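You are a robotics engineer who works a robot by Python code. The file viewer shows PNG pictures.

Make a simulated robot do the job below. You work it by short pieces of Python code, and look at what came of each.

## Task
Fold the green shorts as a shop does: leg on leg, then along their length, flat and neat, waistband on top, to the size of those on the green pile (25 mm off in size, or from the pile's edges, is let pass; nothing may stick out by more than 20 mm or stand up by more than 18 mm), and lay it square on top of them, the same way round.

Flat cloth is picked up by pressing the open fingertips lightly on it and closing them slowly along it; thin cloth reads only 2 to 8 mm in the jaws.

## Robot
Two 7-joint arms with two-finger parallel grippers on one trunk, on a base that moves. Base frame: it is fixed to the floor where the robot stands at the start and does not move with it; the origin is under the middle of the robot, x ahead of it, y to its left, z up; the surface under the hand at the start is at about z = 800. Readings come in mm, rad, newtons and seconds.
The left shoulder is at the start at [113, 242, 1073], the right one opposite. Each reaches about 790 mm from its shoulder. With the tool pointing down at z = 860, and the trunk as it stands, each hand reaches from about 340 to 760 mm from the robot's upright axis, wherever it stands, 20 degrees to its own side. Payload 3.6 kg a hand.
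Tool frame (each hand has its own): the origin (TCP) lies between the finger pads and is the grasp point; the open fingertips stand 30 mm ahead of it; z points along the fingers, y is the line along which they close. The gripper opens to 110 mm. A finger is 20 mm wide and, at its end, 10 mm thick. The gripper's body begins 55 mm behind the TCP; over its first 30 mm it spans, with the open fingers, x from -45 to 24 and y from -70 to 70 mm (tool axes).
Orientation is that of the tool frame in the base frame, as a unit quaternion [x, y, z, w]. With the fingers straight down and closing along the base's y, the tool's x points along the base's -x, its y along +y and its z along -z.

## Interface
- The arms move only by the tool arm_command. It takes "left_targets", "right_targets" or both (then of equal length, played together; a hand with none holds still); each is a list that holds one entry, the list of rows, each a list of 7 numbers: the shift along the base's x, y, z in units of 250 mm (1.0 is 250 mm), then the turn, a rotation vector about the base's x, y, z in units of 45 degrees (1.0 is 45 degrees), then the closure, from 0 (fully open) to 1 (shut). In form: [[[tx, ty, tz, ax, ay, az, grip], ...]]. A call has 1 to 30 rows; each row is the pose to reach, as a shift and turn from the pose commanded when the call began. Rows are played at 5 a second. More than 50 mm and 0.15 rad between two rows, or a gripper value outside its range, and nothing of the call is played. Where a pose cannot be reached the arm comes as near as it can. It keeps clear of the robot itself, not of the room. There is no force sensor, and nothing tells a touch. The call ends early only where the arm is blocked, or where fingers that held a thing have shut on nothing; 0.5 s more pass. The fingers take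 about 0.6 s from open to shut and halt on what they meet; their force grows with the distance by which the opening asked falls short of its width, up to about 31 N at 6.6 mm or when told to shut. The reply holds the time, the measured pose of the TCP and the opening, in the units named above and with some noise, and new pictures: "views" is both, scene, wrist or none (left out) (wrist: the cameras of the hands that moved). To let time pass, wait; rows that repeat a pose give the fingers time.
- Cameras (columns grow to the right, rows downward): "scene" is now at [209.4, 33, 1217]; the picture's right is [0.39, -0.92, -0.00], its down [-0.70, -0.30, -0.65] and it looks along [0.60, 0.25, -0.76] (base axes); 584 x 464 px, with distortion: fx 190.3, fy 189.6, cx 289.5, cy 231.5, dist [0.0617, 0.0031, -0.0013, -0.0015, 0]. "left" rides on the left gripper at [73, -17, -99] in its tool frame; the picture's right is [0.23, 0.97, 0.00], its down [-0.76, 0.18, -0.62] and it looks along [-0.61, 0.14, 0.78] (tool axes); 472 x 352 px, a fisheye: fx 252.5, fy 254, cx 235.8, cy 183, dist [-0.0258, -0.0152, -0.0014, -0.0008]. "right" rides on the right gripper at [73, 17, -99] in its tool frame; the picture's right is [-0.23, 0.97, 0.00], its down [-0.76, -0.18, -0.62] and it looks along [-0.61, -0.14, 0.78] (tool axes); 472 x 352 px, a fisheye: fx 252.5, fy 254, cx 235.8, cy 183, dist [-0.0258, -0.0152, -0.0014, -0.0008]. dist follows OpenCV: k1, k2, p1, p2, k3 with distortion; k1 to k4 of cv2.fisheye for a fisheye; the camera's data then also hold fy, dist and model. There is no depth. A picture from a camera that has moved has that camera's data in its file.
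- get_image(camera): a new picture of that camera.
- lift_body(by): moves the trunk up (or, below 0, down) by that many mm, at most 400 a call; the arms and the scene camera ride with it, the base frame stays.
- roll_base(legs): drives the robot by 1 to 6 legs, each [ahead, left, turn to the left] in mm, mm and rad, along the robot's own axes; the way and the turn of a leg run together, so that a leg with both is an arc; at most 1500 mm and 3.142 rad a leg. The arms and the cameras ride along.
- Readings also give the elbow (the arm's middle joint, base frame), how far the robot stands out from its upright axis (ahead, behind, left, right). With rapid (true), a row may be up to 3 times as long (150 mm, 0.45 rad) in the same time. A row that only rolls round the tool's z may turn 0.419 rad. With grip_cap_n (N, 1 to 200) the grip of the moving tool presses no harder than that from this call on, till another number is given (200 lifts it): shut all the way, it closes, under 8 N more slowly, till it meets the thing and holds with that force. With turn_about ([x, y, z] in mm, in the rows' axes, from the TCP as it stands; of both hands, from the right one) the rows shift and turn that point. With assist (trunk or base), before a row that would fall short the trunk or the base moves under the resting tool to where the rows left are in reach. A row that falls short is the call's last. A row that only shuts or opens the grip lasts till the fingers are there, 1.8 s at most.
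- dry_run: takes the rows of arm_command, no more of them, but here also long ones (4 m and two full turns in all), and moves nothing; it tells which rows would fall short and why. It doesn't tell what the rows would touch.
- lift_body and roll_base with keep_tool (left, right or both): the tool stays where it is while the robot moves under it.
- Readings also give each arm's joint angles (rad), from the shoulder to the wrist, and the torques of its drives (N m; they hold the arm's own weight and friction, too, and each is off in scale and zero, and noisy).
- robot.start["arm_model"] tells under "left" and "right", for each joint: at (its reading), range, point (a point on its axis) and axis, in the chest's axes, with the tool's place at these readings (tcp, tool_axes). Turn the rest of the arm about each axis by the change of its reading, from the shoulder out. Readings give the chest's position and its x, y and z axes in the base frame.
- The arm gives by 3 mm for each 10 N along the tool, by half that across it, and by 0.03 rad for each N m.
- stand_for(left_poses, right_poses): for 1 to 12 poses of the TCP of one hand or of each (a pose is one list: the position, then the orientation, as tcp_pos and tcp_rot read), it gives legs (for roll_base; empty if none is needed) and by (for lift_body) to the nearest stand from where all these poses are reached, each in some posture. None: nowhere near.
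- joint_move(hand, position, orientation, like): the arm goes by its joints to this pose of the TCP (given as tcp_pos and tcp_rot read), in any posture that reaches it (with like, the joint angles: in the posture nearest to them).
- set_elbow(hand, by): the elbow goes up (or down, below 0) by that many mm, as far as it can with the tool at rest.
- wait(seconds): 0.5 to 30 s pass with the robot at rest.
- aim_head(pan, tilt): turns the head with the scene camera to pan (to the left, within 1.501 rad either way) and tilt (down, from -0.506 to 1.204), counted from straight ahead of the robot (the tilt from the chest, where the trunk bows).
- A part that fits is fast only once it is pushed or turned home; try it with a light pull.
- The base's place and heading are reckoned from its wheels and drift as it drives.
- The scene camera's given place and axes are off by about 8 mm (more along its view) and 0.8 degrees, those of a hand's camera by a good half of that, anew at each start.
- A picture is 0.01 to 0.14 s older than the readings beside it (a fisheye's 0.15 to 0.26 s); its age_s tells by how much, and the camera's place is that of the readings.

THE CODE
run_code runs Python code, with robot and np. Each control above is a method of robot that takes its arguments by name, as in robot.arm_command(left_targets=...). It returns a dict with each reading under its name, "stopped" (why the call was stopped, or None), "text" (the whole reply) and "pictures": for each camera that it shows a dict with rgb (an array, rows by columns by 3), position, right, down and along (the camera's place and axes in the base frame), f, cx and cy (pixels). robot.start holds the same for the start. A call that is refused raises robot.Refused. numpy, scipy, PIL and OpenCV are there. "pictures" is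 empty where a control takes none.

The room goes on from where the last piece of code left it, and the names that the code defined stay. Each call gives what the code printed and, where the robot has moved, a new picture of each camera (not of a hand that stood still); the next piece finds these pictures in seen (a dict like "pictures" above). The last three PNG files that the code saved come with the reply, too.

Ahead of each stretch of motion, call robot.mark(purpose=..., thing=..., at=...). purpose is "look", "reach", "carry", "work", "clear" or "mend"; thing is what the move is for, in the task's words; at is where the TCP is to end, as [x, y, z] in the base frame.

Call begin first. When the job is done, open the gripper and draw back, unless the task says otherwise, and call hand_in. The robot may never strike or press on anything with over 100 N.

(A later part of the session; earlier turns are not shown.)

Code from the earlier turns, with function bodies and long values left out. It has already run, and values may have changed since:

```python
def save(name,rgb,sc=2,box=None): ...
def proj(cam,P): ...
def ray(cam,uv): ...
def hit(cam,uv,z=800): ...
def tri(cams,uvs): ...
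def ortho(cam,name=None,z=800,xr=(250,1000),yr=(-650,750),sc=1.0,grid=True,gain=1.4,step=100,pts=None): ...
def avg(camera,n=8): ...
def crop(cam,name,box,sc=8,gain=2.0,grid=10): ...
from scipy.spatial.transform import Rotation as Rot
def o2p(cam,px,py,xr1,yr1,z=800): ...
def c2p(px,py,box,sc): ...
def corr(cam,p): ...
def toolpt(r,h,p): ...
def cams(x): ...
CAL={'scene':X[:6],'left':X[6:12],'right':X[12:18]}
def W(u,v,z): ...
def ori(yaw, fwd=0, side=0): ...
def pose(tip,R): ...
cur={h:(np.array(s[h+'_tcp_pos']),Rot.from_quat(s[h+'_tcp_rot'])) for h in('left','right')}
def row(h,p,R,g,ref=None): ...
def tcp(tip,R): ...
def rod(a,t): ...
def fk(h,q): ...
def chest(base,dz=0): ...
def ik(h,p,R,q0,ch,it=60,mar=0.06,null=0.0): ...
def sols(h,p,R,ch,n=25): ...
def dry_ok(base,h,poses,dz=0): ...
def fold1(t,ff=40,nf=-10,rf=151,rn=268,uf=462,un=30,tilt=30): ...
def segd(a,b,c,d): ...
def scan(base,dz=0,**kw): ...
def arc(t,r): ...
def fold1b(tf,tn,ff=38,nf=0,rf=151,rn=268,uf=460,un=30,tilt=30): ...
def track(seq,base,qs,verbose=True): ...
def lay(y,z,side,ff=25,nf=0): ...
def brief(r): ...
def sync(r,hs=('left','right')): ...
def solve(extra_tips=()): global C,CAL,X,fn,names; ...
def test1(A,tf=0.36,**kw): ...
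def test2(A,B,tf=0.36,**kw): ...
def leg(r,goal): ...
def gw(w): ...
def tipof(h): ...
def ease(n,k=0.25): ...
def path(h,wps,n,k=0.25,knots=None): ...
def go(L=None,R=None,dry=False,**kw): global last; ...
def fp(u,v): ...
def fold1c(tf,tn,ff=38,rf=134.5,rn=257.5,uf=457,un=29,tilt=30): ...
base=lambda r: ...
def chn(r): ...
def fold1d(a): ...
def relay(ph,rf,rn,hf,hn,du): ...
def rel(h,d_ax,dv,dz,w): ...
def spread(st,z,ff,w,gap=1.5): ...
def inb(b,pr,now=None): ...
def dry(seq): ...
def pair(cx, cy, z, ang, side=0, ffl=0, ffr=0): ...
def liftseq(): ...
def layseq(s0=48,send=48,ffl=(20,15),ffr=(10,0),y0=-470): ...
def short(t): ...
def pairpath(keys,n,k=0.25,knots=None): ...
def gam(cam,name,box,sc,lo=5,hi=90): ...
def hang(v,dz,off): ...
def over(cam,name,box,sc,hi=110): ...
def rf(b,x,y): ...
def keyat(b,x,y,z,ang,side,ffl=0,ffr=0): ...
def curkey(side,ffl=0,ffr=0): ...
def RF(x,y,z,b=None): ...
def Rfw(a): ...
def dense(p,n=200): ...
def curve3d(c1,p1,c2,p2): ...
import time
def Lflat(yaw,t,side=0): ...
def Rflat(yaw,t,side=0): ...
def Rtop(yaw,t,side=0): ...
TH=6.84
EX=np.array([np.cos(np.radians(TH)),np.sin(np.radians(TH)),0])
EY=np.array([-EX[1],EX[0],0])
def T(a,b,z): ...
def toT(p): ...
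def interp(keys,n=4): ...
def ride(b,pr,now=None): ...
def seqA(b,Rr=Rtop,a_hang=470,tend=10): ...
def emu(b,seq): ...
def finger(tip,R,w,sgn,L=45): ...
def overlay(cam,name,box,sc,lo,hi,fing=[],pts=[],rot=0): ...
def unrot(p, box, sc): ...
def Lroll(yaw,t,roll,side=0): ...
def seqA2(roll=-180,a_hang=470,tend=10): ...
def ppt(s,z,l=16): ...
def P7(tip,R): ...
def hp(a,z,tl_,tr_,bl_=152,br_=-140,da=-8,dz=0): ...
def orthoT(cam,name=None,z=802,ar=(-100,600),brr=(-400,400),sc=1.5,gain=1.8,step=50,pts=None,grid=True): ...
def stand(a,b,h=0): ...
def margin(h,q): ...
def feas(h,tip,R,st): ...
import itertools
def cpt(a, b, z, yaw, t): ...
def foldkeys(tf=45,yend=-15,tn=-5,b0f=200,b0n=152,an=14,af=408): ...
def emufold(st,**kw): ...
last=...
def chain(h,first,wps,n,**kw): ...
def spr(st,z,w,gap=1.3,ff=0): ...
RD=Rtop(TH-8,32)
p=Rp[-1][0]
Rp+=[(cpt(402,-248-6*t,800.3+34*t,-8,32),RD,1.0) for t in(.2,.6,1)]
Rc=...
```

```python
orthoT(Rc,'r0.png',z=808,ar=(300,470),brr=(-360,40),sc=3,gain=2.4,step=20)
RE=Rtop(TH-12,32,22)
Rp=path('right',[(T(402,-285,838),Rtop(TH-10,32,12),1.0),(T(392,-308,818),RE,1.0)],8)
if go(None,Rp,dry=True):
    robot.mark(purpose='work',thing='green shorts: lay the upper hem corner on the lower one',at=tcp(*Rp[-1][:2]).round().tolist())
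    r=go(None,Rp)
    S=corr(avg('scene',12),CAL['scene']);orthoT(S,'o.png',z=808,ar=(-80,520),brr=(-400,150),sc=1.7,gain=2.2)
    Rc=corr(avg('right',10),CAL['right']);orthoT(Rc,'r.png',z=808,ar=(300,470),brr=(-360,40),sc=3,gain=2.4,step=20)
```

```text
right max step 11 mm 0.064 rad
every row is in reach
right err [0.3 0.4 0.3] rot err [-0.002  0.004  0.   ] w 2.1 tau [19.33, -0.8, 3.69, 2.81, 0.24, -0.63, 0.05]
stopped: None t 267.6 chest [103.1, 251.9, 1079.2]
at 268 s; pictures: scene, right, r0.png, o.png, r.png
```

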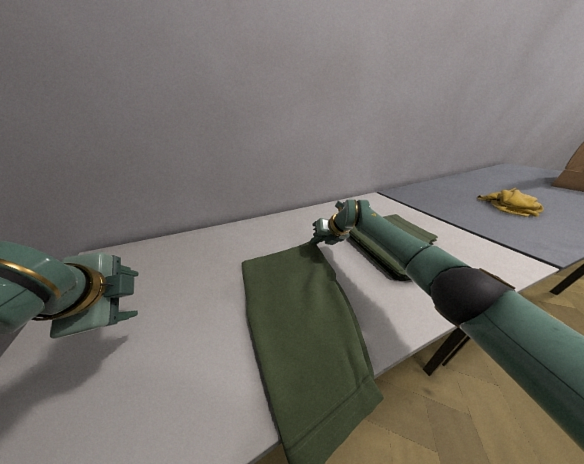

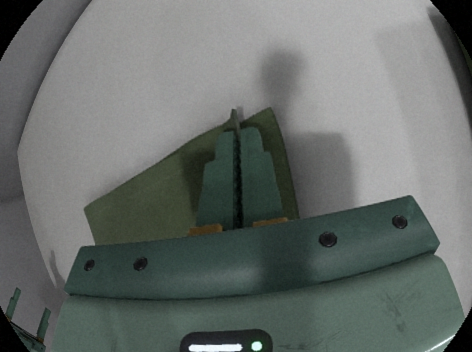

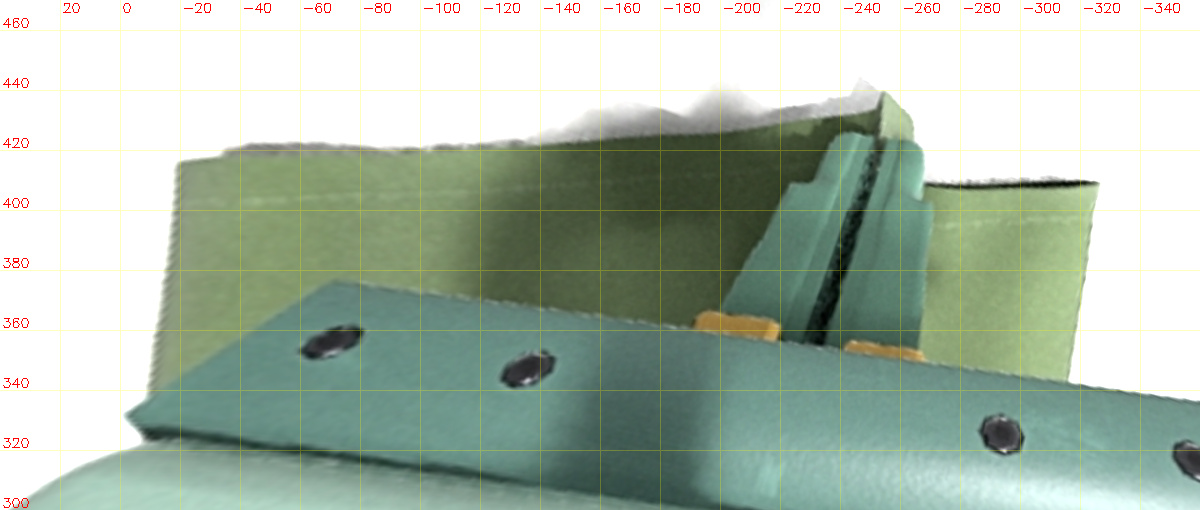

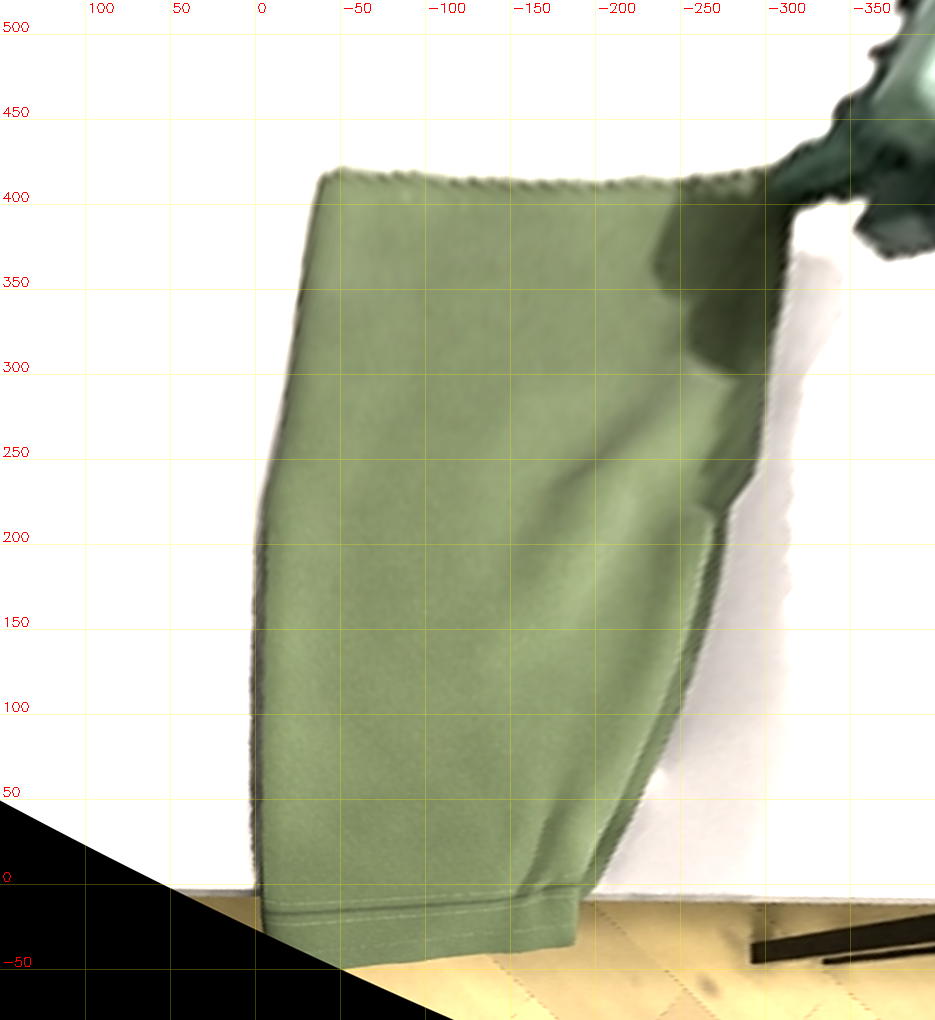

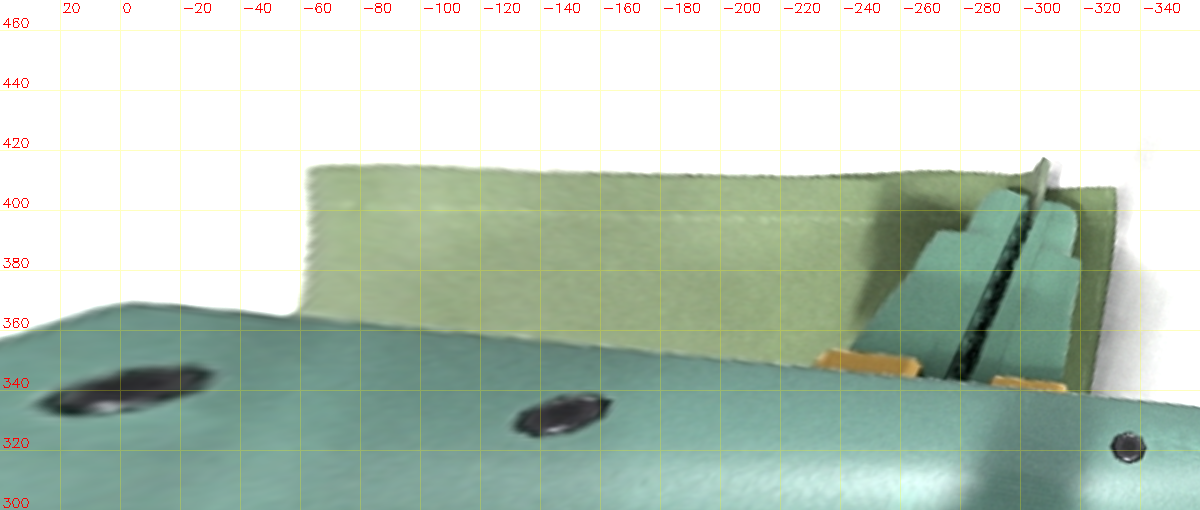

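```python
def splay(R,d): return R*Rot.from_euler('y',-d,degrees=True)
def wp(a,z,t,bl=-22,br=-160,d=14,dl=None,dr=None,yaw=0):
    return [(T(a,bl,z),splay(Lflat(TH+yaw,t),d if dl is None else dl)),(T(a,br,z),splay(Rflat(TH+yaw,t),d if dr is None else dr))]
for a0 in(-560,-590,-620):
  for tg in(75,90):
    st=stand(a0,-91,0);s0=[ride(st,(tipof(h)+np.array([0,0,70]),cur[h][1])) for h in('left','right')]
    K=[s0,wp(a0+540,920,45,40,-222),wp(-75,785,tg),wp(-15,785,tg),wp(-15,805,tg),wp(-70,900,40),wp(-200,990,3),wp(-120,1000,0)]
    print(a0,tg,short(emu(st,interp(K,3))))
```

```text
-560 75 [('r', 'row 4, 5, 6, 7, 8, 9, 10, 11, 12, 13, 14, 15 ', 'joint 5, 7 at its end ', '40.0')]
-560 90 [('r', 'row 4, 5, 6, 7, 8, 9, 10, 11, 12, 13, 14, 15 ', 'joint 5, 7 at its end ', '46.0')]
-590 75 [('r', 'row 4, 5, 6, 7, 8, 9, 10, 11, 12, 13, 14, 15 ', 'joint 5, 7 at its end ', '38.0')]
-590 90 [('r', 'row 4, 5, 6, 7, 8, 9, 10, 11, 12, 13, 14, 15 ', 'joint 5, 7 at its end ', '44.0')]
-620 75 [('r', 'row 4, 5, 6, 7, 8, 9, 10, 11, 12, 13, 14 ', 'joint 5, 7 at its end ', '36.0')]
-620 90 [('r', 'row 4, 5, 6, 7, 8, 9, 10, 11, 12, 13, 14, 15 ', 'joint 5, 7 at its end ', '42.0')]
at 268 s; pictures: scene
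```

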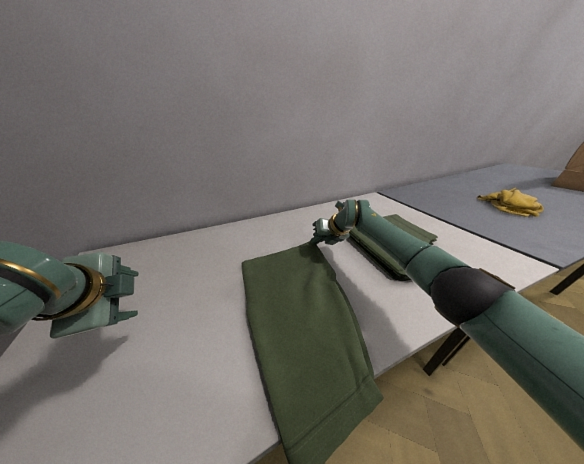

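```python
def wp(a,z,t,bl=-22,br=-160,d=14,dl=None,dr=None,yaw=0,tr=None):
    return [(T(a,bl,z),splay(Lflat(TH+yaw,t),d if dl is None else dl)),(T(a,br,z),splay(Lflat(TH+yaw,t if tr is None else tr),-(d if dr is None else dr)))]
for a0 in(-530,-560,-590):
  for tg in(65,78,90):
    st=stand(a0,-91,0);s0=[ride(st,(tipof(h)+np.array([0,0,70]),cur[h][1])) for h in('left','right')]
    K=[s0,wp(a0+540,920,45,40,-222),wp(-65,785,tg),wp(-15,785,tg),wp(-15,805,tg),wp(-70,900,35),wp(-190,990,0),wp(-120,1000,0)]
    print(a0,tg,short(emu(st,interp(K,3))))
```

```text
-530 65 [('r', 'row 4, 5, 6, 7, 8, 9, 10, 11, 12, 13, 14 ', 'joint 5 at its end (1 ', '37.0')]
-530 78 [('r', 'row 4, 5, 6, 7, 8, 9, 10, 11, 12, 13, 14 ', 'joint 5 at its end (1 ', '45.0')]
-530 90 [('l', 'row 15 ', 'joint 4 at its end (1 ', '41.0'), ('r', 'row 4, 5, 6, 7, 8, 9, 10, 11, 12, 13, 14, 15 ', 'joint 5 at its end (1 ', '50.0')]
-560 65 [('r', 'row 4, 5, 6, 7, 8, 9, 10, 11, 12, 13, 14 ', 'joint 5 at its end (1 ', '33.0')]
-560 78 [('r', 'row 4, 5, 6, 7, 8, 9, 10, 11, 12, 13, 14 ', 'joint 5 at its end (1 ', '42.0')]
-560 90 [('r', 'row 4, 5, 6, 7, 8, 9, 10, 11, 12, 13, 14, 15 ', 'joint 5 at its end (1 ', '46.0')]
-590 65 [('r', 'row 4, 5, 6, 7, 8, 9, 10, 11, 12, 13, 14 ', 'joint 5 at its end (1 ', '32.0')]
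-590 78 [('r', 'row 4, 5, 6, 7, 8, 9, 10, 11, 12, 13, 14 ', 'joint 5 at its end (1 ', '41.0')]
-590 90 [('r', 'row 4, 5, 6, 7, 8, 9, 10, 11, 12, 13, 14, 15 ', 'joint 5 at its end (1 ', '43.0')]
at 268 s; pictures: scene
```

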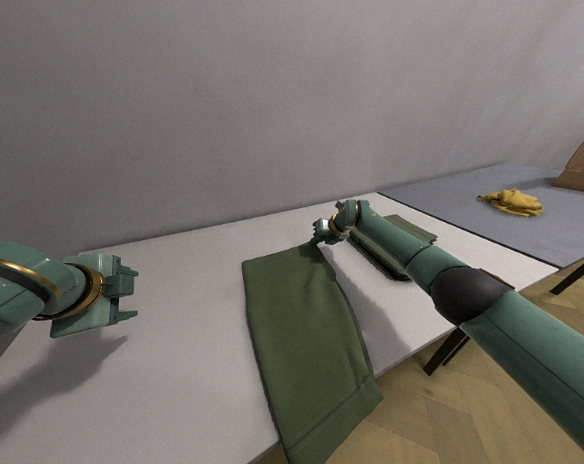

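```python
ql=np.array(last['left_joint angles']);qr=np.array(last['right_joint angles']);print(ql,qr)
def wpo(a,z,t,bl=-22,br=-160,d=14,yaw=0):   # both cameras outward
    return [(T(a,bl,z),splay(Lflat(TH+yaw,t),d)),(T(a,br,z),splay(Rflat(TH+yaw,t),d))]
st=stand(-580,-91,0)
K=[wpo(-40,920,45,40,-222),wpo(-65,785,85),wpo(-15,785,85),wpo(-15,805,85),wpo(-70,900,40),wpo(-190,990,3),wpo(-120,1000,0)]
q,_=track([K[0]]*2+interp(K,2),st,[ql,ql.copy()])
print('lay');st2=stand(-330,-91,0)
q,_=track(interp([wpo(60,990,3),wpo(130,950,-12),wpo(206,830,-30)],2),st2,q)
```

```text
[ 1.333  1.253 -0.956  2.477  1.611 -2.053  0.489] [ 1.529  0.215 -1.052  0.7   -2.161  1.175 -0.11 ]
[540 131] [ 1.4  0.8 -1.1  2.4  1.3 -1.8  0.2] e0/0.00 ez982 | [ 540 -131] [ 1.4  0.8 -1.1  2.4  1.3 -1.8  0.2] e0/0.00 ez982 262
[540 131] [ 1.4  0.8 -1.1  2.4  1.3 -1.8  0.3] e0/0.00 ez994 | [ 540 -131] [ 1.4  0.8 -1.1  2.4  1.3 -1.7  0.3] e0/0.00 ez994 262
[528 100] [ 1.   0.7 -1.2  2.4  0.4 -1.6  0.2] e0/0.00 ez894 | [ 528 -100] [ 1.   0.8 -1.2  2.4  0.4 -1.6  0.2] e0/0.00 ez894 200
[515  69] [ 0.7  0.6 -1.3  2.1 -0.6 -1.3  0.3] e0/0.00 ez826 | [515 -69] [ 0.7  0.6 -1.3  2.1 -0.6 -1.3  0.3] e0/0.00 ez827 138
[540  69] [ 0.6  0.6 -1.2  2.  -0.6 -1.2  0.2] e0/0.00 ez819 | [540 -69] [ 0.6  0.6 -1.2  2.  -0.6 -1.2  0.2] e0/0.00 ez819 138
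[565  69] [ 0.6  0.5 -1.1  2.  -0.6 -1.1  0.2] e0/0.00 ez814 | [565 -69] [ 0.6  0.5 -1.1  2.  -0.6 -1.1  0.2] e0/0.00 ez814 138
[565  69] [ 0.6  0.5 -1.1  2.  -0.6 -1.1  0.1] e0/0.00 ez809 | [565 -69] [ 0.6  0.5 -1.1  2.  -0.6 -1.   0.1] e0/0.00 ez809 138
[565  69] [ 0.5  0.5 -1.   2.  -0.5 -1.   0. ] e0/0.00 ez805 | [565 -69] [ 0.5  0.5 -1.   2.  -0.5 -1.   0. ] e0/0.00 ez805 138
[538  69] [ 0.6  0.4 -0.8  2.3  0.4 -1.6 -0.2] e0/0.00 ez805 | [538 -69] [ 0.6  0.4 -0.8  2.3  0.4 -1.6 -0.2] e0/0.00 ez806 138
[510  69] [ 1.1  0.4 -0.8  2.4  1.4 -2.4  0.4] e0/0.00 ez881 | [510 -69] [ 1.1  0.4 -0.8  2.4  1.4 -2.4  0.4] e0/0.00 ez885 138
[450  69] [ 1.7  0.6 -1.2  2.3  2.  -2.   0.7] e0/0.00 ez1059 | [450 -69] [ 1.7  0.6 -1.2  2.3  2.  -2.   0.7] e0/0.00 ez1059 138
[390  69] [ 2.   0.6 -1.3  2.2  2.5 -1.8  0.7] e0/0.00 ez1137 | [390 -69] [ 2.   0.6 -1.3  2.2  2.5 -1.8  0.7] e0/0.00 ez1137 138
[425  69] [ 2.1  0.6 -1.4  2.1  2.5 -1.9  0.5] e0/0.00 ez1141 | [425 -69] [ 2.1  0.6 -1.4  2.1  2.5 -1.9  0.5] e0/0.00 ez1141 138
[460  69] [ 2.1  0.6 -1.4  1.9  2.5 -1.9  0.4] e0/0.00 ez1140 | [460 -69] [ 2.1  0.6 -1.4  1.9  2.5 -1.9  0.4] e0/0.00 ez1140 138
lay
[425  69] [ 2.   0.6 -1.4  2.   2.5 -1.8  0.5] e0/0.00 ez1125 | [425 -69] [ 2.   0.6 -1.4  2.   2.5 -1.8  0.5] e0/0.00 ez1124 138
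[460  69] [ 1.9  0.6 -1.4  1.8  2.6 -1.9  0.4] e0/0.00 ez1104 | [460 -69] [ 1.9  0.6 -1.4  1.8  2.6 -1.9  0.4] e0/0.00 ez1104 138
[498  69] [ 1.8  0.5 -1.4  1.5  2.6 -2.   0.2] e0/0.00 ez1060 | [498 -69] [ 1.8  0.5 -1.4  1.5  2.6 -2.   0.2] e0/0.00 ez1060 138
[536  69] [ 1.6  0.3 -1.4  1.1  2.7 -2.2  0.1] e0/0.00 ez1017 | [536 -69] [ 1.6  0.3 -1.4  1.1  2.7 -2.2  0.1] e0/0.00 ez1017 138
at 268 s; pictures: none, as the robot has not moved
```

```python
def pp(y,z,t,cx=636,ang=2.5,hs=112,dl=0,dr=0,rin=True,tl=None):
    # hands hold the fold; fingers lean by t toward -y (turned by ang); left hand far, right hand near; dl,dr splay (+ = fingers lean toward +x)
    e=np.array([np.cos(np.radians(ang)),np.sin(np.radians(ang)),0]);c=np.array([cx-(y+235)*np.tan(np.radians(ang)),y,z])
    Rl=splay(Lflat(ang-90,t if tl is None else tl),-dl);Rr=splay(Lflat(ang-90,t),-dr) if rin else splay(Rflat(ang-90,t),dr)
    return [(c+hs*e,Rl),(c-hs*e,Rr)]
def layK(t0=40,t1=50,**kw): return [pp(-250,1150,t0,**kw),pp(-470,1150,t0,**kw),pp(-470,1075,t0,**kw),pp(-405,1018,(t0+t1)/2,**kw),pp(-320,940,t1,**kw),pp(-235,858,t1,**kw),pp(-190,895,t1,**kw)]
seedR={True:[[1.6,0.5,-1.4,2.0,2.0,-2.0,-2.4],[2.0,0.2,-1.8,2.0,2.3,-2.2,2.5]],False:[[1.6,0.5,-1.4,2.0,2.0,-2.0,0.0],[2.0,0.2,-1.8,2.0,2.3,-2.2,-1]]}
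def trk(h,seq,st,q0):
    ch=chest(st);q=np.array(q0,float);E=[];Q=[]
    for p,R in seq:
        q,ep,er,P=ik(h,tcp(p,R),R,q,ch,40,mar=0.03,null=0.1);E.append(ep+200*er);Q.append(q)
    return np.array(E),np.array(Q)
res=[];t0_=time.time()
for a,b,h in itertools.product((-260,-200),(-420,-340,-260,-180),(-10,-25,-40,-55)):
    st=stand(a,b,h)
    for t1 in(48,):
        K=layK(t0=30,t1=t1,dl=10);sl=interp([K[0]]+K,1)
        El,Ql=trk('left',[s[0] for s in sl],st,[1.8,0.3,-1.6,1.5,1.5,-1.8,1.5])
        Er,Qr=min((trk('right',[s[1] for s in sl],st,q0) for q0 in([1.9,0.5,-1.4,2.0,2.3,-2.0,-1.0],[1.9,0.5,-1.4,2.0,2.3,-2.0,2.0])),key=lambda x:x[0].sum())
        res.append((El.sum()+Er.sum(),a,b,h,El.round().astype(int),Er.round().astype(int),Qr[[1,-2]].round(1)))
print(time.time()-t0_)
for r_ in sorted(res,key=lambda r:r[0])[:12]:print(*r_[1:6],*r_[6])
print(toT([150,-105,0]))
```

```text
6.064370393753052
-200 -180 -55 [0 2 0 0 0 0 0] [ 23   0   0   0   0  67 105] [ 2.3 -0.2 -1.4  0.7  2.4 -2.6 -2.2] [ 1.8 -0.4 -1.7  1.5  2.3 -2.8 -1. ]
-200 -180 -40 [ 0 81 53  0  0  0  0] [66  0  0  0  0  0 15] [ 2.5  0.3 -1.8  1.2  2.6 -2.5 -2. ] [ 2.1 -0.4 -2.   1.5  2.4 -2.3 -1.1]
-200 -260 -40 [0 2 0 0 0 0 0] [82  0  0  0  0 47 89] [ 2.6  0.2 -1.8  1.4  2.8 -2.5 -1.8] [ 1.9 -0.4 -1.8  1.6  2.7 -2.8 -0.6]
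-200 -340 -25 [0 7 0 0 0 0 0] [107  35   0   0   0  34  77] [ 2.9  0.4 -2.1  1.8  2.8 -2.1 -1.7] [ 2.  -0.4 -1.9  1.6  2.8 -2.7 -0.4]
-200 -260 -25 [  0 118  88   0   0   0   0] [82  3  0  0  0  0  6] [ 2.9  0.5 -2.2  1.7  2.8 -2.2 -1.9] [ 2.2 -0.3 -2.1  1.7  2.6 -2.2 -0.9]
-260 -340 -25 [ 0 54 21  0  0  0  0] [131  43   0   0   0  49  89] [ 2.9  0.2 -2.1  1.4  2.8 -2.2 -1.9] [ 1.9 -0.4 -1.8  1.4  2.8 -2.8 -0.5]
-200 -340 -10 [ 0 88 75  0  0  0  0] [125  81  20   0   0   0  26] [ 2.9  0.7 -2.1  2.   2.8 -2.4 -1.4] [ 2.2 -0.3 -2.1  1.7  2.8 -2.2 -0.7]
-200 -260 -55 [0 0 0 0 0 0 0] [ 76   0   0   0  57 133 174] [ 2.5 -0.2 -1.6  0.9  2.7 -2.5 -2. ] [ 1.7 -0.4 -1.7  1.7  2.3 -2.8 -0.9]
-200 -420 -10 [ 0 17  0  0  0  0  0] [144  98  38  26  43  32  76] [ 2.9  0.5 -2.1  2.   2.8 -2.2 -1.4] [ 2.1 -0.4 -2.   1.6  2.8 -2.4 -0.5]
-200 -340 -40 [0 0 0 0 0 0 0] [118  32   0   0  35 127 164] [ 2.8  0.1 -1.9  1.4  2.8 -2.2 -1.8] [ 2.  -0.4 -1.7  1.7  2.8 -2.8 -0.5]
-260 -180 -55 [ 0 46  4  0  0  0  0] [ 80  36  10   3  49 107 144] [ 2.4 -0.4 -1.6  0.4  2.3 -2.3 -2.5] [ 1.6 -0.4 -1.6  1.4  2.  -2.8 -1.2]
-260 -340 -10 [  0 180 161   7   0   0   0] [106  44   0   0   0   0  19] [ 2.9  0.6 -2.2  1.8  2.8 -2.3 -1.6] [ 2.2 -0.3 -2.1  1.5  2.8 -2.3 -0.8]
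[-190.248 -284.366    0.   ]
at 268 s; pictures: none, as the robot has not moved
```

```python
def layK(t0=45,t1=45,**kw): return [pp(-470,1140,t0,**kw),pp(-470,1075,t0,**kw),pp(-405,1018,(t0+t1)/2,**kw),pp(-320,940,t1,**kw),pp(-235,858,t1,**kw),pp(-200,890,t1,**kw)]
res=[];t0_=time.time()
for a,b,h in itertools.product((-235,-200),(-360,-310,-260,-210),(-15,-23,-31,-39,-47)):
    st=stand(a,b,h)
    bl_=min(((trk('left',[s[0] for s in [K[0]]+K],st,[1.8,0.3,-1.6,1.5,1.5,-1.8,1.5])[0][1:],dl) for dl in(0,12,24) for K in[layK(dl=dl)]),key=lambda x:x[0].sum()+0.1*x[1])
    br2=min(((trk('right',[s[1] for s in [K[0]]+K],st,[2.1,0.5,-1.6,1.8,2.5,-2.2,-1.5])[0][1:],dr) for dr in(-10,0,10) for K in[layK(dr=dr)]),key=lambda x:x[0].sum()+0.1*abs(x[1]))
    res.append((bl_[0].sum()+br2[0].sum()+0.1*(bl_[1]+abs(br2[1])),a,b,h,bl_[0].round().astype(int),bl_[1],br2[0].round().astype(int),br2[1]))
print(time.time()-t0_)
for r_ in sorted(res,key=lambda r:r[0])[:16]:print(*r_[1:])
```

```text
12.353490829467773
-200 -210 -39 [0 0 0 0 0 0] 12 [0 0 0 0 0 0] 10
-200 -260 -31 [0 0 0 0 0 0] 12 [0 0 0 0 0 3] 10
-200 -260 -23 [5 0 0 0 0 0] 24 [0 0 0 0 0 0] 0
-200 -210 -31 [7 0 0 0 0 0] 24 [0 0 0 0 0 0] 0
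-200 -310 -23 [0 0 0 0 0 0] 12 [0 0 0 0 0 8] 10
-235 -310 -23 [0 0 0 0 0 0] 24 [ 0  0  0  0  0 10] 10
-235 -260 -31 [0 0 0 0 0 0] 24 [ 0  0  0  0  0 10] 10
-235 -210 -39 [0 0 0 0 0 0] 24 [ 0  0  0  0  0 11] 10
-235 -360 -15 [0 0 0 0 0 0] 24 [ 5  0  0  0  0 12] 10
-200 -310 -15 [6 0 0 0 0 0] 24 [15  0  0  0  0  0] 10
-235 -260 -23 [20  2  0  0  0  0] 24 [0 0 0 0 0 0] 0
-235 -310 -15 [22  5  0  0  0  0] 24 [0 0 0 0 0 0] 10
-200 -360 -15 [0 0 0 0 0 0] 12 [29  0  0  0  0 15] 10
-200 -210 -47 [0 0 0 0 0 0] 0 [ 0  0  0  0 12 45] 10
-200 -260 -39 [0 0 0 0 0 0] 0 [ 0  0  0  0 15 47] 10
-235 -210 -31 [68  4  0  0  0  0] 24 [0 0 0 0 0 0] 0
at 268 s; pictures: none, as the robot has not moved
```

```python
pr=tipof('right');Rr_=cur['right'][1]
Rp=chain('right',[(pr-2*EY,Rr_,gw(12)),(pr-9*EY,Rr_,gw(26)),(pr-20*EY+np.array([0,0,6]),Rr_,gw(30))],[(pr-32*EY-14*EX+np.array([0,0,45]),Rr_,gw(40)),(T(250,-320,935),Rtop(TH-18,20,8),gw(60)),(T(120,-300,980),Rtop(TH-22,8),gw(80))],12,knots=[0.22,0.65,1])
if go(None,Rp,dry=True):
    robot.mark(purpose='clear',thing='green shorts',at=tcp(*Rp[-1][:2]).round().tolist())
    r=go(None,Rp);print(r['right_joint angles'])
    S=corr(avg('scene',12),CAL['scene']);orthoT(S,'o.png',z=808,ar=(-80,520),brr=(-400,150),sc=1.7,gain=2.2)
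    Rc=corr(avg('right',10),CAL['right']);gam(Rc,'r.png',(0,0,472,352),2.2,5,130)
```

```text
right max step 40 mm 0.075 rad
every row is in reach
right err [-0.1 -0.2  0.5] rot err [-0.004 -0.003 -0.003] w 81.1 tau [13.19, -2.01, 5.32, -1.99, 0.08, -0.16, -0.01]
stopped: None t 271.1 chest [102.8, 251.8, 1080.0]
[1.995, 0.782, -1.382, 1.829, -2.278, 2.194, 0.236]
at 271 s; pictures: scene, right, o.png, r.png
```

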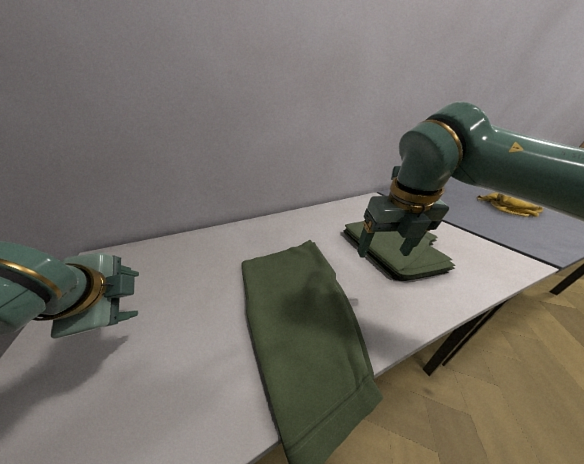

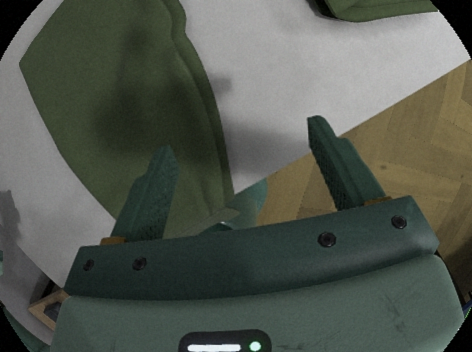

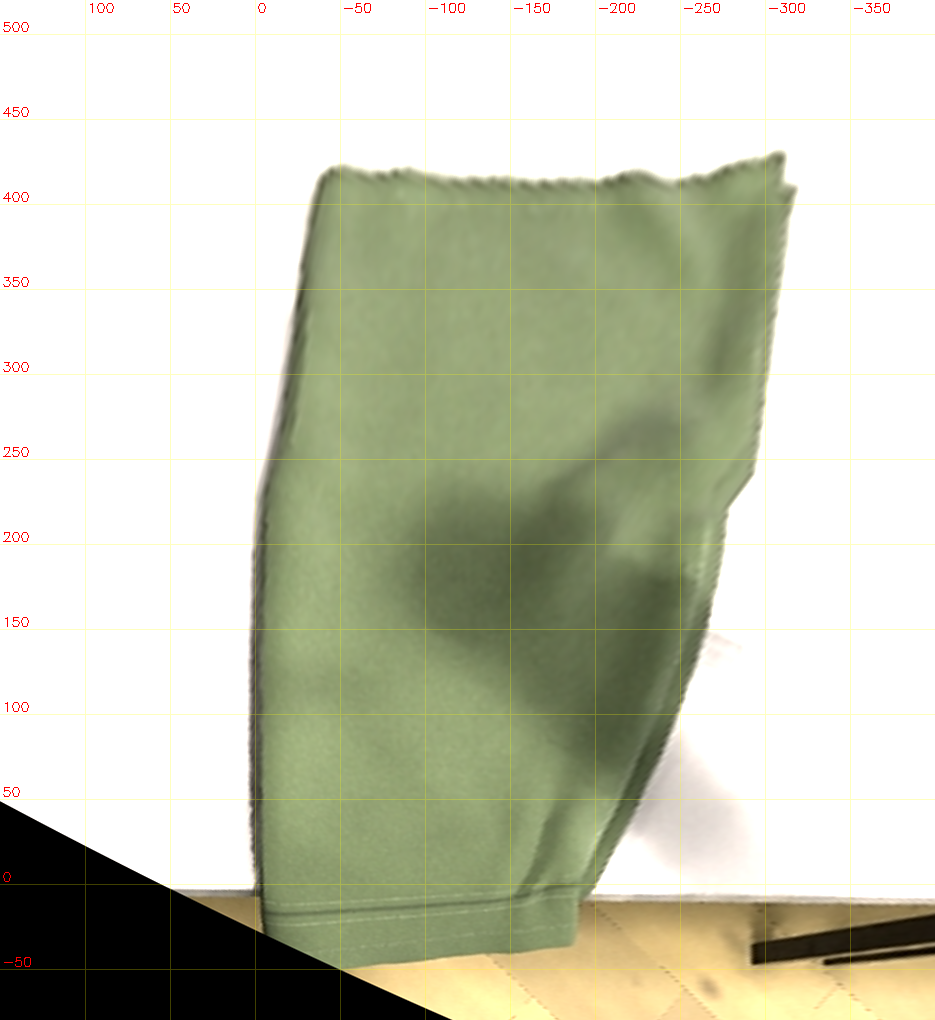

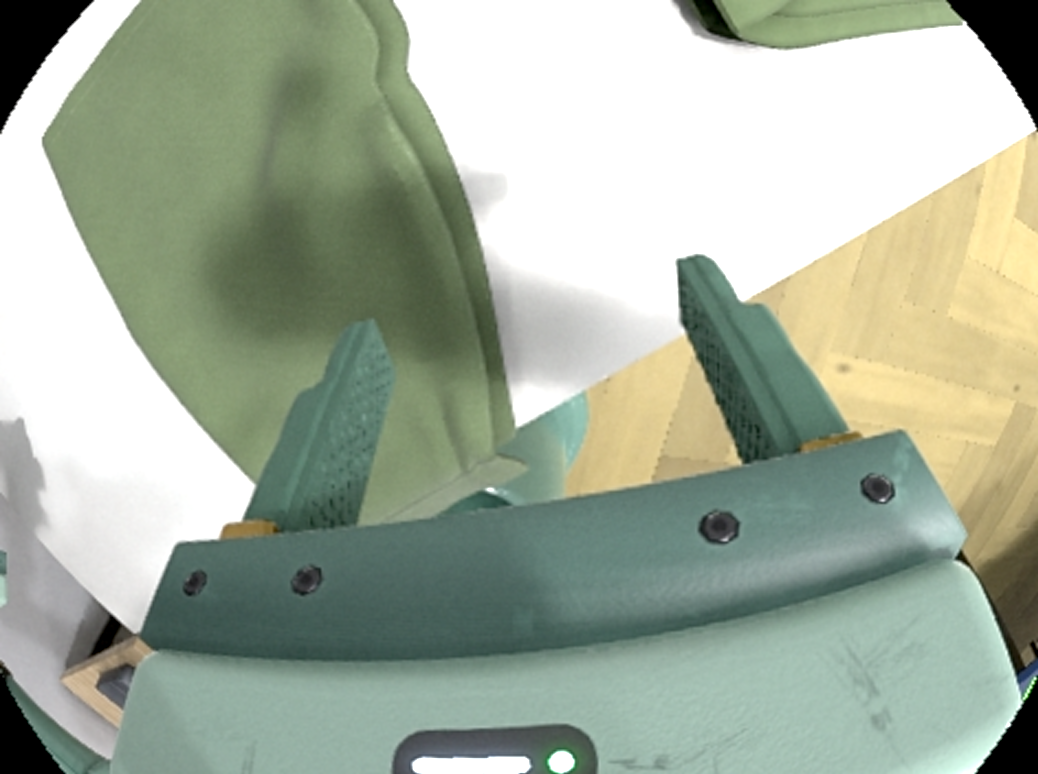

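```python
D3=stand(-580,-91,0)
robot.mark(purpose='reach',thing='green shorts: doubled waistband at the table\'s edge',at=tcp(*wpo(-90,800,85)[1]).round().tolist())
r=robot.roll_base(legs=leg(last,D3));last=r;sync(r);NOW=base(r);brief(r);print(toT(np.r_[NOW[:2],0]),NOW[2]-TH,toT(tipof('left')),toT(tipof('right')))
S=corr(avg('scene',16),CAL['scene']);orthoT(S,'o.png',z=803,ar=(-120,520),brr=(-750,150),sc=1.4,gain=1.9)
```

```text
stopped: None t 273.6 base [-243.6, 53.7, 0.122] chest [-153.6, 61.9, 1080.1]
left [185.4, 420.5, 939.3] [0.516, 0.792, 0.272, 0.178] w 69.0 q [1.33, 1.251, -0.958, 2.477, 1.606, -2.049, 0.489] tau [11.04, 3.97, 5.15, 0.03, -0.58, -0.51, -0.03]
right [308.0, -92.3, 1010.3] [0.994, 0.083, 0.071, -0.004] w 81.1 q [1.995, 0.782, -1.382, 1.829, -2.276, 2.194, 0.236] tau [13.5, -2.37, 6.13, -1.11, -0.01, -0.25, 0.05]
[-562.146  -79.919    0.   ] 0.1500851005960433 [-74.858 238.534 915.645] [ -27.605 -290.488  980.603]
at 274 s; pictures: scene, right, left, o.png
```

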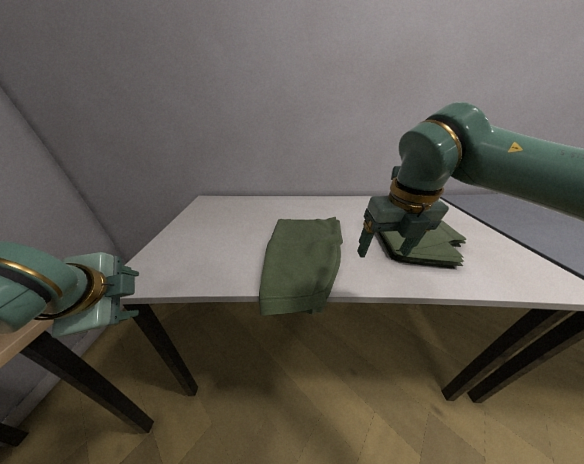

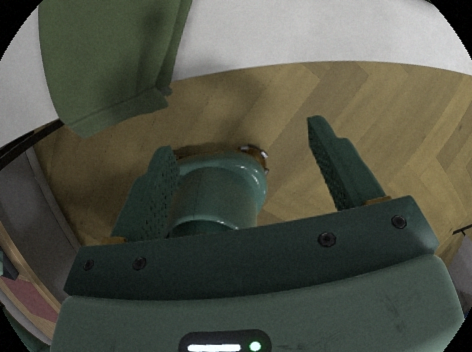

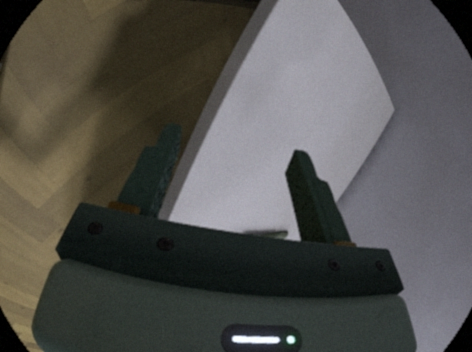

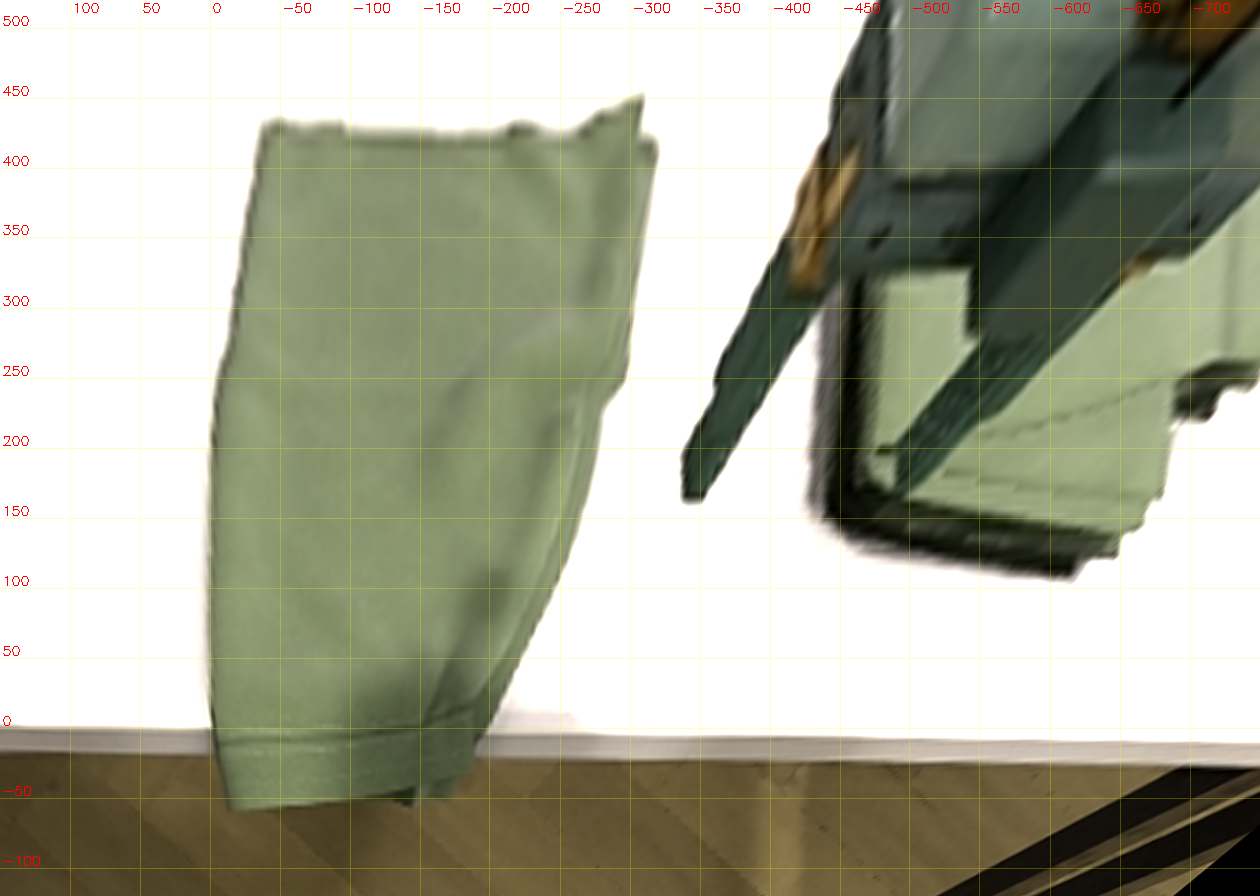

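```python
Rc0=corr(avg('right',12),CAL['right']);S0=S
ch=chest(NOW);qr=np.array(last['right_joint angles'])
tgt=wpo(-75,900,62,-5,-190)[1]
qt,ep,er,P=ik('right',tcp(*tgt),tgt[1],[1.5,0.7,-1.4,2.3,0.9,-1.6,0.4],ch,60,mar=0.05,null=0.0);print(qt.round(2),ep,er,toT(P[3]))
for t in np.linspace(0,1,11):
    q=qr+(qt-qr)*t;x,Rx,P,A=fk('right',q);p=ch[0]+ch[1]@(x+Rx@np.array([0,0,30]));c=ch[0]+ch[1]@(x+Rx@np.array([73,17,-99]));print(round(t,1),toT(p).round(),toT(c).round(),toT(ch[0]+ch[1]@P[3]).round(),(ch[1]@Rx[:,2]).round(2))
o=robot.dry_run(right_targets=[[row('right',tcp(*tgt),tgt[1],0.3)]]);print(o['text'])
```

```text
[ 1.41  0.76 -1.52  2.46  0.68 -1.78  0.53] 42.818514852406174 0.017786103351857888 [-220.989 -513.628  974.301]
0.0 [ -23. -287.  979.] [  32. -301. 1117.] [-209. -519. 1117.] [ 0.14  0.02 -0.99]
0.1 [ -36. -218.  957.] [  23. -247. 1091.] [-206. -519. 1103.] [ 0.09  0.27 -0.96]
0.2 [ -64. -145.  956.] [   4. -201. 1076.] [-204. -518. 1089.] [-0.03  0.55 -0.84]
0.3 [-95. -81. 979.] [ -17. -169. 1072.] [-203. -518. 1074.] [-0.14  0.78 -0.61]
0.4 [-112.  -39. 1019.] [ -32. -154. 1071.] [-203. -517. 1060.] [-0.16  0.94 -0.31]
0.5 [-104.  -21. 1057.] [ -38. -155. 1064.] [-204. -516. 1045.] [-0.06  1.   -0.04]
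0.6 [ -75.  -26. 1073.] [ -40. -168. 1043.] [-206. -516. 1031.] [0.17 0.98 0.13]
0.7 [ -39.  -48. 1055.] [ -49. -190. 1010.] [-208. -515. 1016.] [0.44 0.89 0.13]
0.8 [ -14.  -83. 1007.] [ -69. -217.  972.] [-212. -515. 1002.] [ 0.67  0.74 -0.02]
0.9 [ -14. -126.  944.] [-103. -246.  940.] [-216. -514.  988.] [ 0.8   0.55 -0.25]
1.0 [ -38. -174.  885.] [-142. -275.  923.] [-221. -514.  974.] [ 0.82  0.33 -0.47]
right hand would fall short: row 1 (row 1: joint 4, 5 at its end (1 is at the shoulder); short by 39.0 mm and 0.436 rad; the last pose is in reach with the trunk moved by 50.0 mm; with assist the robot looks for a place from which the rows are in reach)
at 274 s; pictures: scene
```

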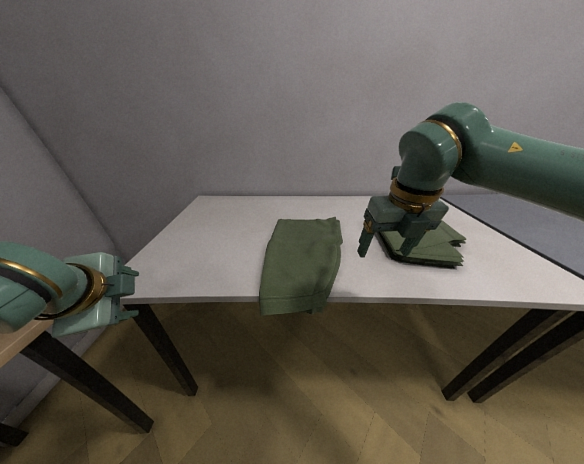

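```python
K=[wpo(-62,900,42,0,-180),wpo(-85,835,52,-12,-168),wpo(-88,790,70),wpo(-80,775,86),wpo(-15,785,88),wpo(-15,805,88),wpo(-60,900,42),wpo(-190,990,3)]
q,_=track([K[0]]+interp(K,1),NOW,[last['left_joint angles'],[1.5,0.7,-1.4,2.3,1.2,-1.8,0.4]])
print(robot.dry_run(left_targets=[[row('left',tcp(*k[0]),k[0][1],0.3) for k in K]])['text'])
```

```text
[500  79] [ 1.4  0.7 -1.2  2.4  1.3 -2.   0.5] e0/0.00 ez983 | [ 500 -101] [ 1.6  0.8 -1.3  2.5  1.3 -1.8  0.5] e0/0.00 ez1014 180
[477  67] [ 1.1  0.6 -1.4  2.5  0.7 -2.   0.5] e0/0.00 ez902 | [477 -89] [ 1.2  0.7 -1.4  2.5  0.7 -1.9  0.5] e7/0.00 ez924 156
[474  57] [ 0.8  0.6 -1.5  2.3 -0.1 -1.7  0.3] e0/0.00 ez842 | [474 -81] [ 0.8  0.7 -1.5  2.4 -0.1 -1.6  0.4] e0/0.00 ez857 138
[482  57] [ 0.6  0.6 -1.4  2.1 -0.7 -1.4  0.4] e0/0.00 ez818 | [482 -81] [ 0.6  0.7 -1.4  2.1 -0.7 -1.4  0.4] e0/0.00 ez830 138
[547  56] [ 0.7  0.5 -1.3  2.  -0.7 -1.2  0.3] e0/0.00 ez817 | [547 -82] [ 0.6  0.6 -1.2  2.  -0.7 -1.2  0.3] e0/0.00 ez827 138
[547  56] [ 0.6  0.5 -1.2  2.  -0.6 -1.1  0.2] e0/0.00 ez810 | [547 -82] [ 0.6  0.6 -1.1  2.1 -0.6 -1.1  0.2] e0/0.00 ez820 138
[502  57] [ 1.   0.3 -0.8  2.4  1.4 -2.5  0.4] e0/0.00 ez865 | [502 -81] [ 1.1  0.5 -0.9  2.4  1.4 -2.3  0.4] e0/0.00 ez902 138
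[372  57] [ 2.   0.6 -1.2  2.3  2.5 -2.   0.8] e0/0.00 ez1117 | [372 -81] [ 2.   0.7 -1.2  2.3  2.5 -1.9  0.8] e0/0.00 ez1120 138
every row is in reach
at 274 s; pictures: scene
```

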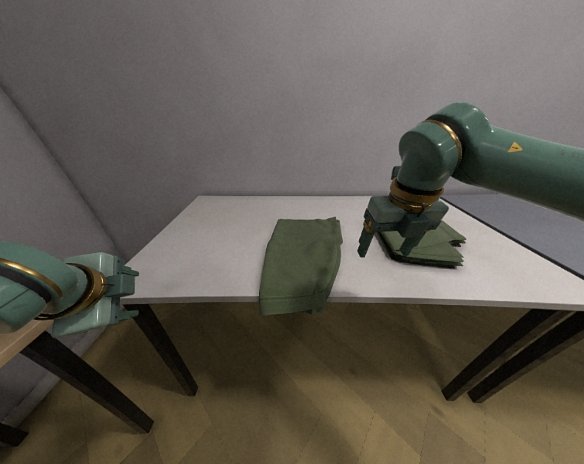

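```python
tgt=wpo(-66,895,40,0,-178)[1]
qt,ep,er,P=ik('right',tcp(*tgt),tgt[1],[1.6,0.8,-1.4,2.4,1.3,-1.8,0.5],ch,60,mar=0.04,null=0.0);print(qt.round(2),ep,er)
robot.mark(purpose='reach',thing='green shorts: doubled waistband at the table\'s edge',at=tcp(*tgt).round().tolist())
r=robot.joint_move(hand='right',position=list(map(float,tcp(*tgt))),orientation=list(map(float,tgt[1].as_quat())),like=list(map(float,qt)));last=r;sync(r,('right',));brief(r)
print(toT(tipof('right')))
K=[wpo(-80,835,50,-12,-168),wpo(-86,790,70),wpo(-80,775,86),wpo(-15,785,88),wpo(-15,805,88),wpo(-60,900,42),wpo(-190,990,3),wpo(-120,1000,0)]
print(dry(interp([[(tipof(h),cur[h][1]) for h in('left','right')]]+K,3)))
```

```text
[ 1.6   0.78 -1.39  2.45  1.33 -1.79  0.53] 0.004603540210715063 7.87787244371794e-06
stopped: None t 278.4 base [-243.4, 54.0, 0.122] chest [-152.7, 62.7, 1080.1]
left [185.9, 421.2, 938.7] [0.516, 0.792, 0.272, 0.178] w 69.0 q [1.33, 1.251, -0.958, 2.475, 1.606, -2.049, 0.489] tau [11.05, 4.22, 5.24, 0.53, -0.58, -0.38, -0.06]
right [243.2, 5.7, 917.1] [0.724, -0.589, 0.141, -0.33] w 81.1 q [1.581, 0.763, -1.379, 2.429, 1.326, -1.798, 0.524] tau [11.42, -1.78, 5.31, 0.06, -0.37, -0.35, 0.14]
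[ -65.751 -178.386  894.828]
left hand would fall short: row 1, 2, 3, 4, 5, 6, 7, 8, 9 (row 1: joint 4 at its end (1 is at the shoulder); short by 50.0 mm and 0.105 rad; another posture of the arm reaches the last pose; with assist the robot looks for a place from which the rows are in reach)
at 278 s; pictures: scene, right
```

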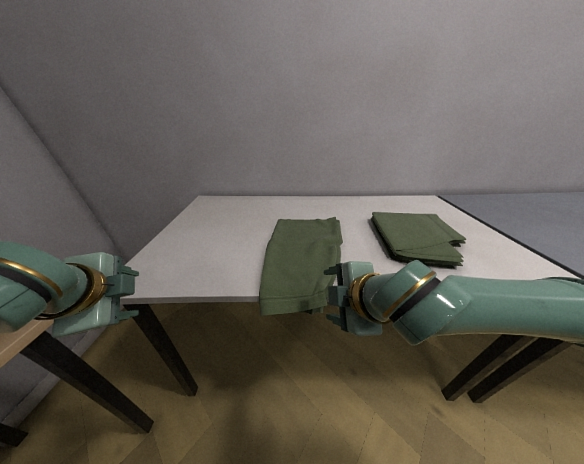

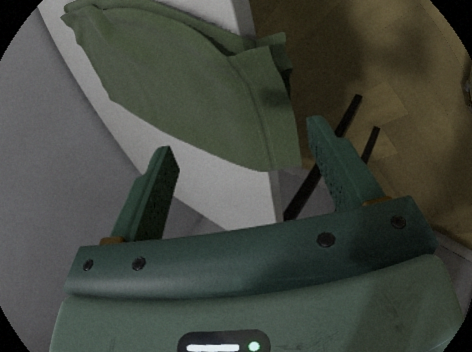

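```python
Rc=corr(avg('right',16),CAL['right'])
b1=(200,15,340,190);gam(Rc,'r.png',b1,6,5,120);b0=(50,60,190,150);gam(Rc0,'r0.png',b0,8,5,110);bs=(250,280,345,325);gam(S0,'s.png',bs,12,5,120)
print(toT(Rc['position']),toT(Rc0['position']),toT(S0['position']))
```

```text
[-147.031 -280.78   967.761] [  27.951 -302.427 1119.584] [-346.83   -86.124 1252.951]
at 278 s; pictures: r.png, r0.png, s.png
```

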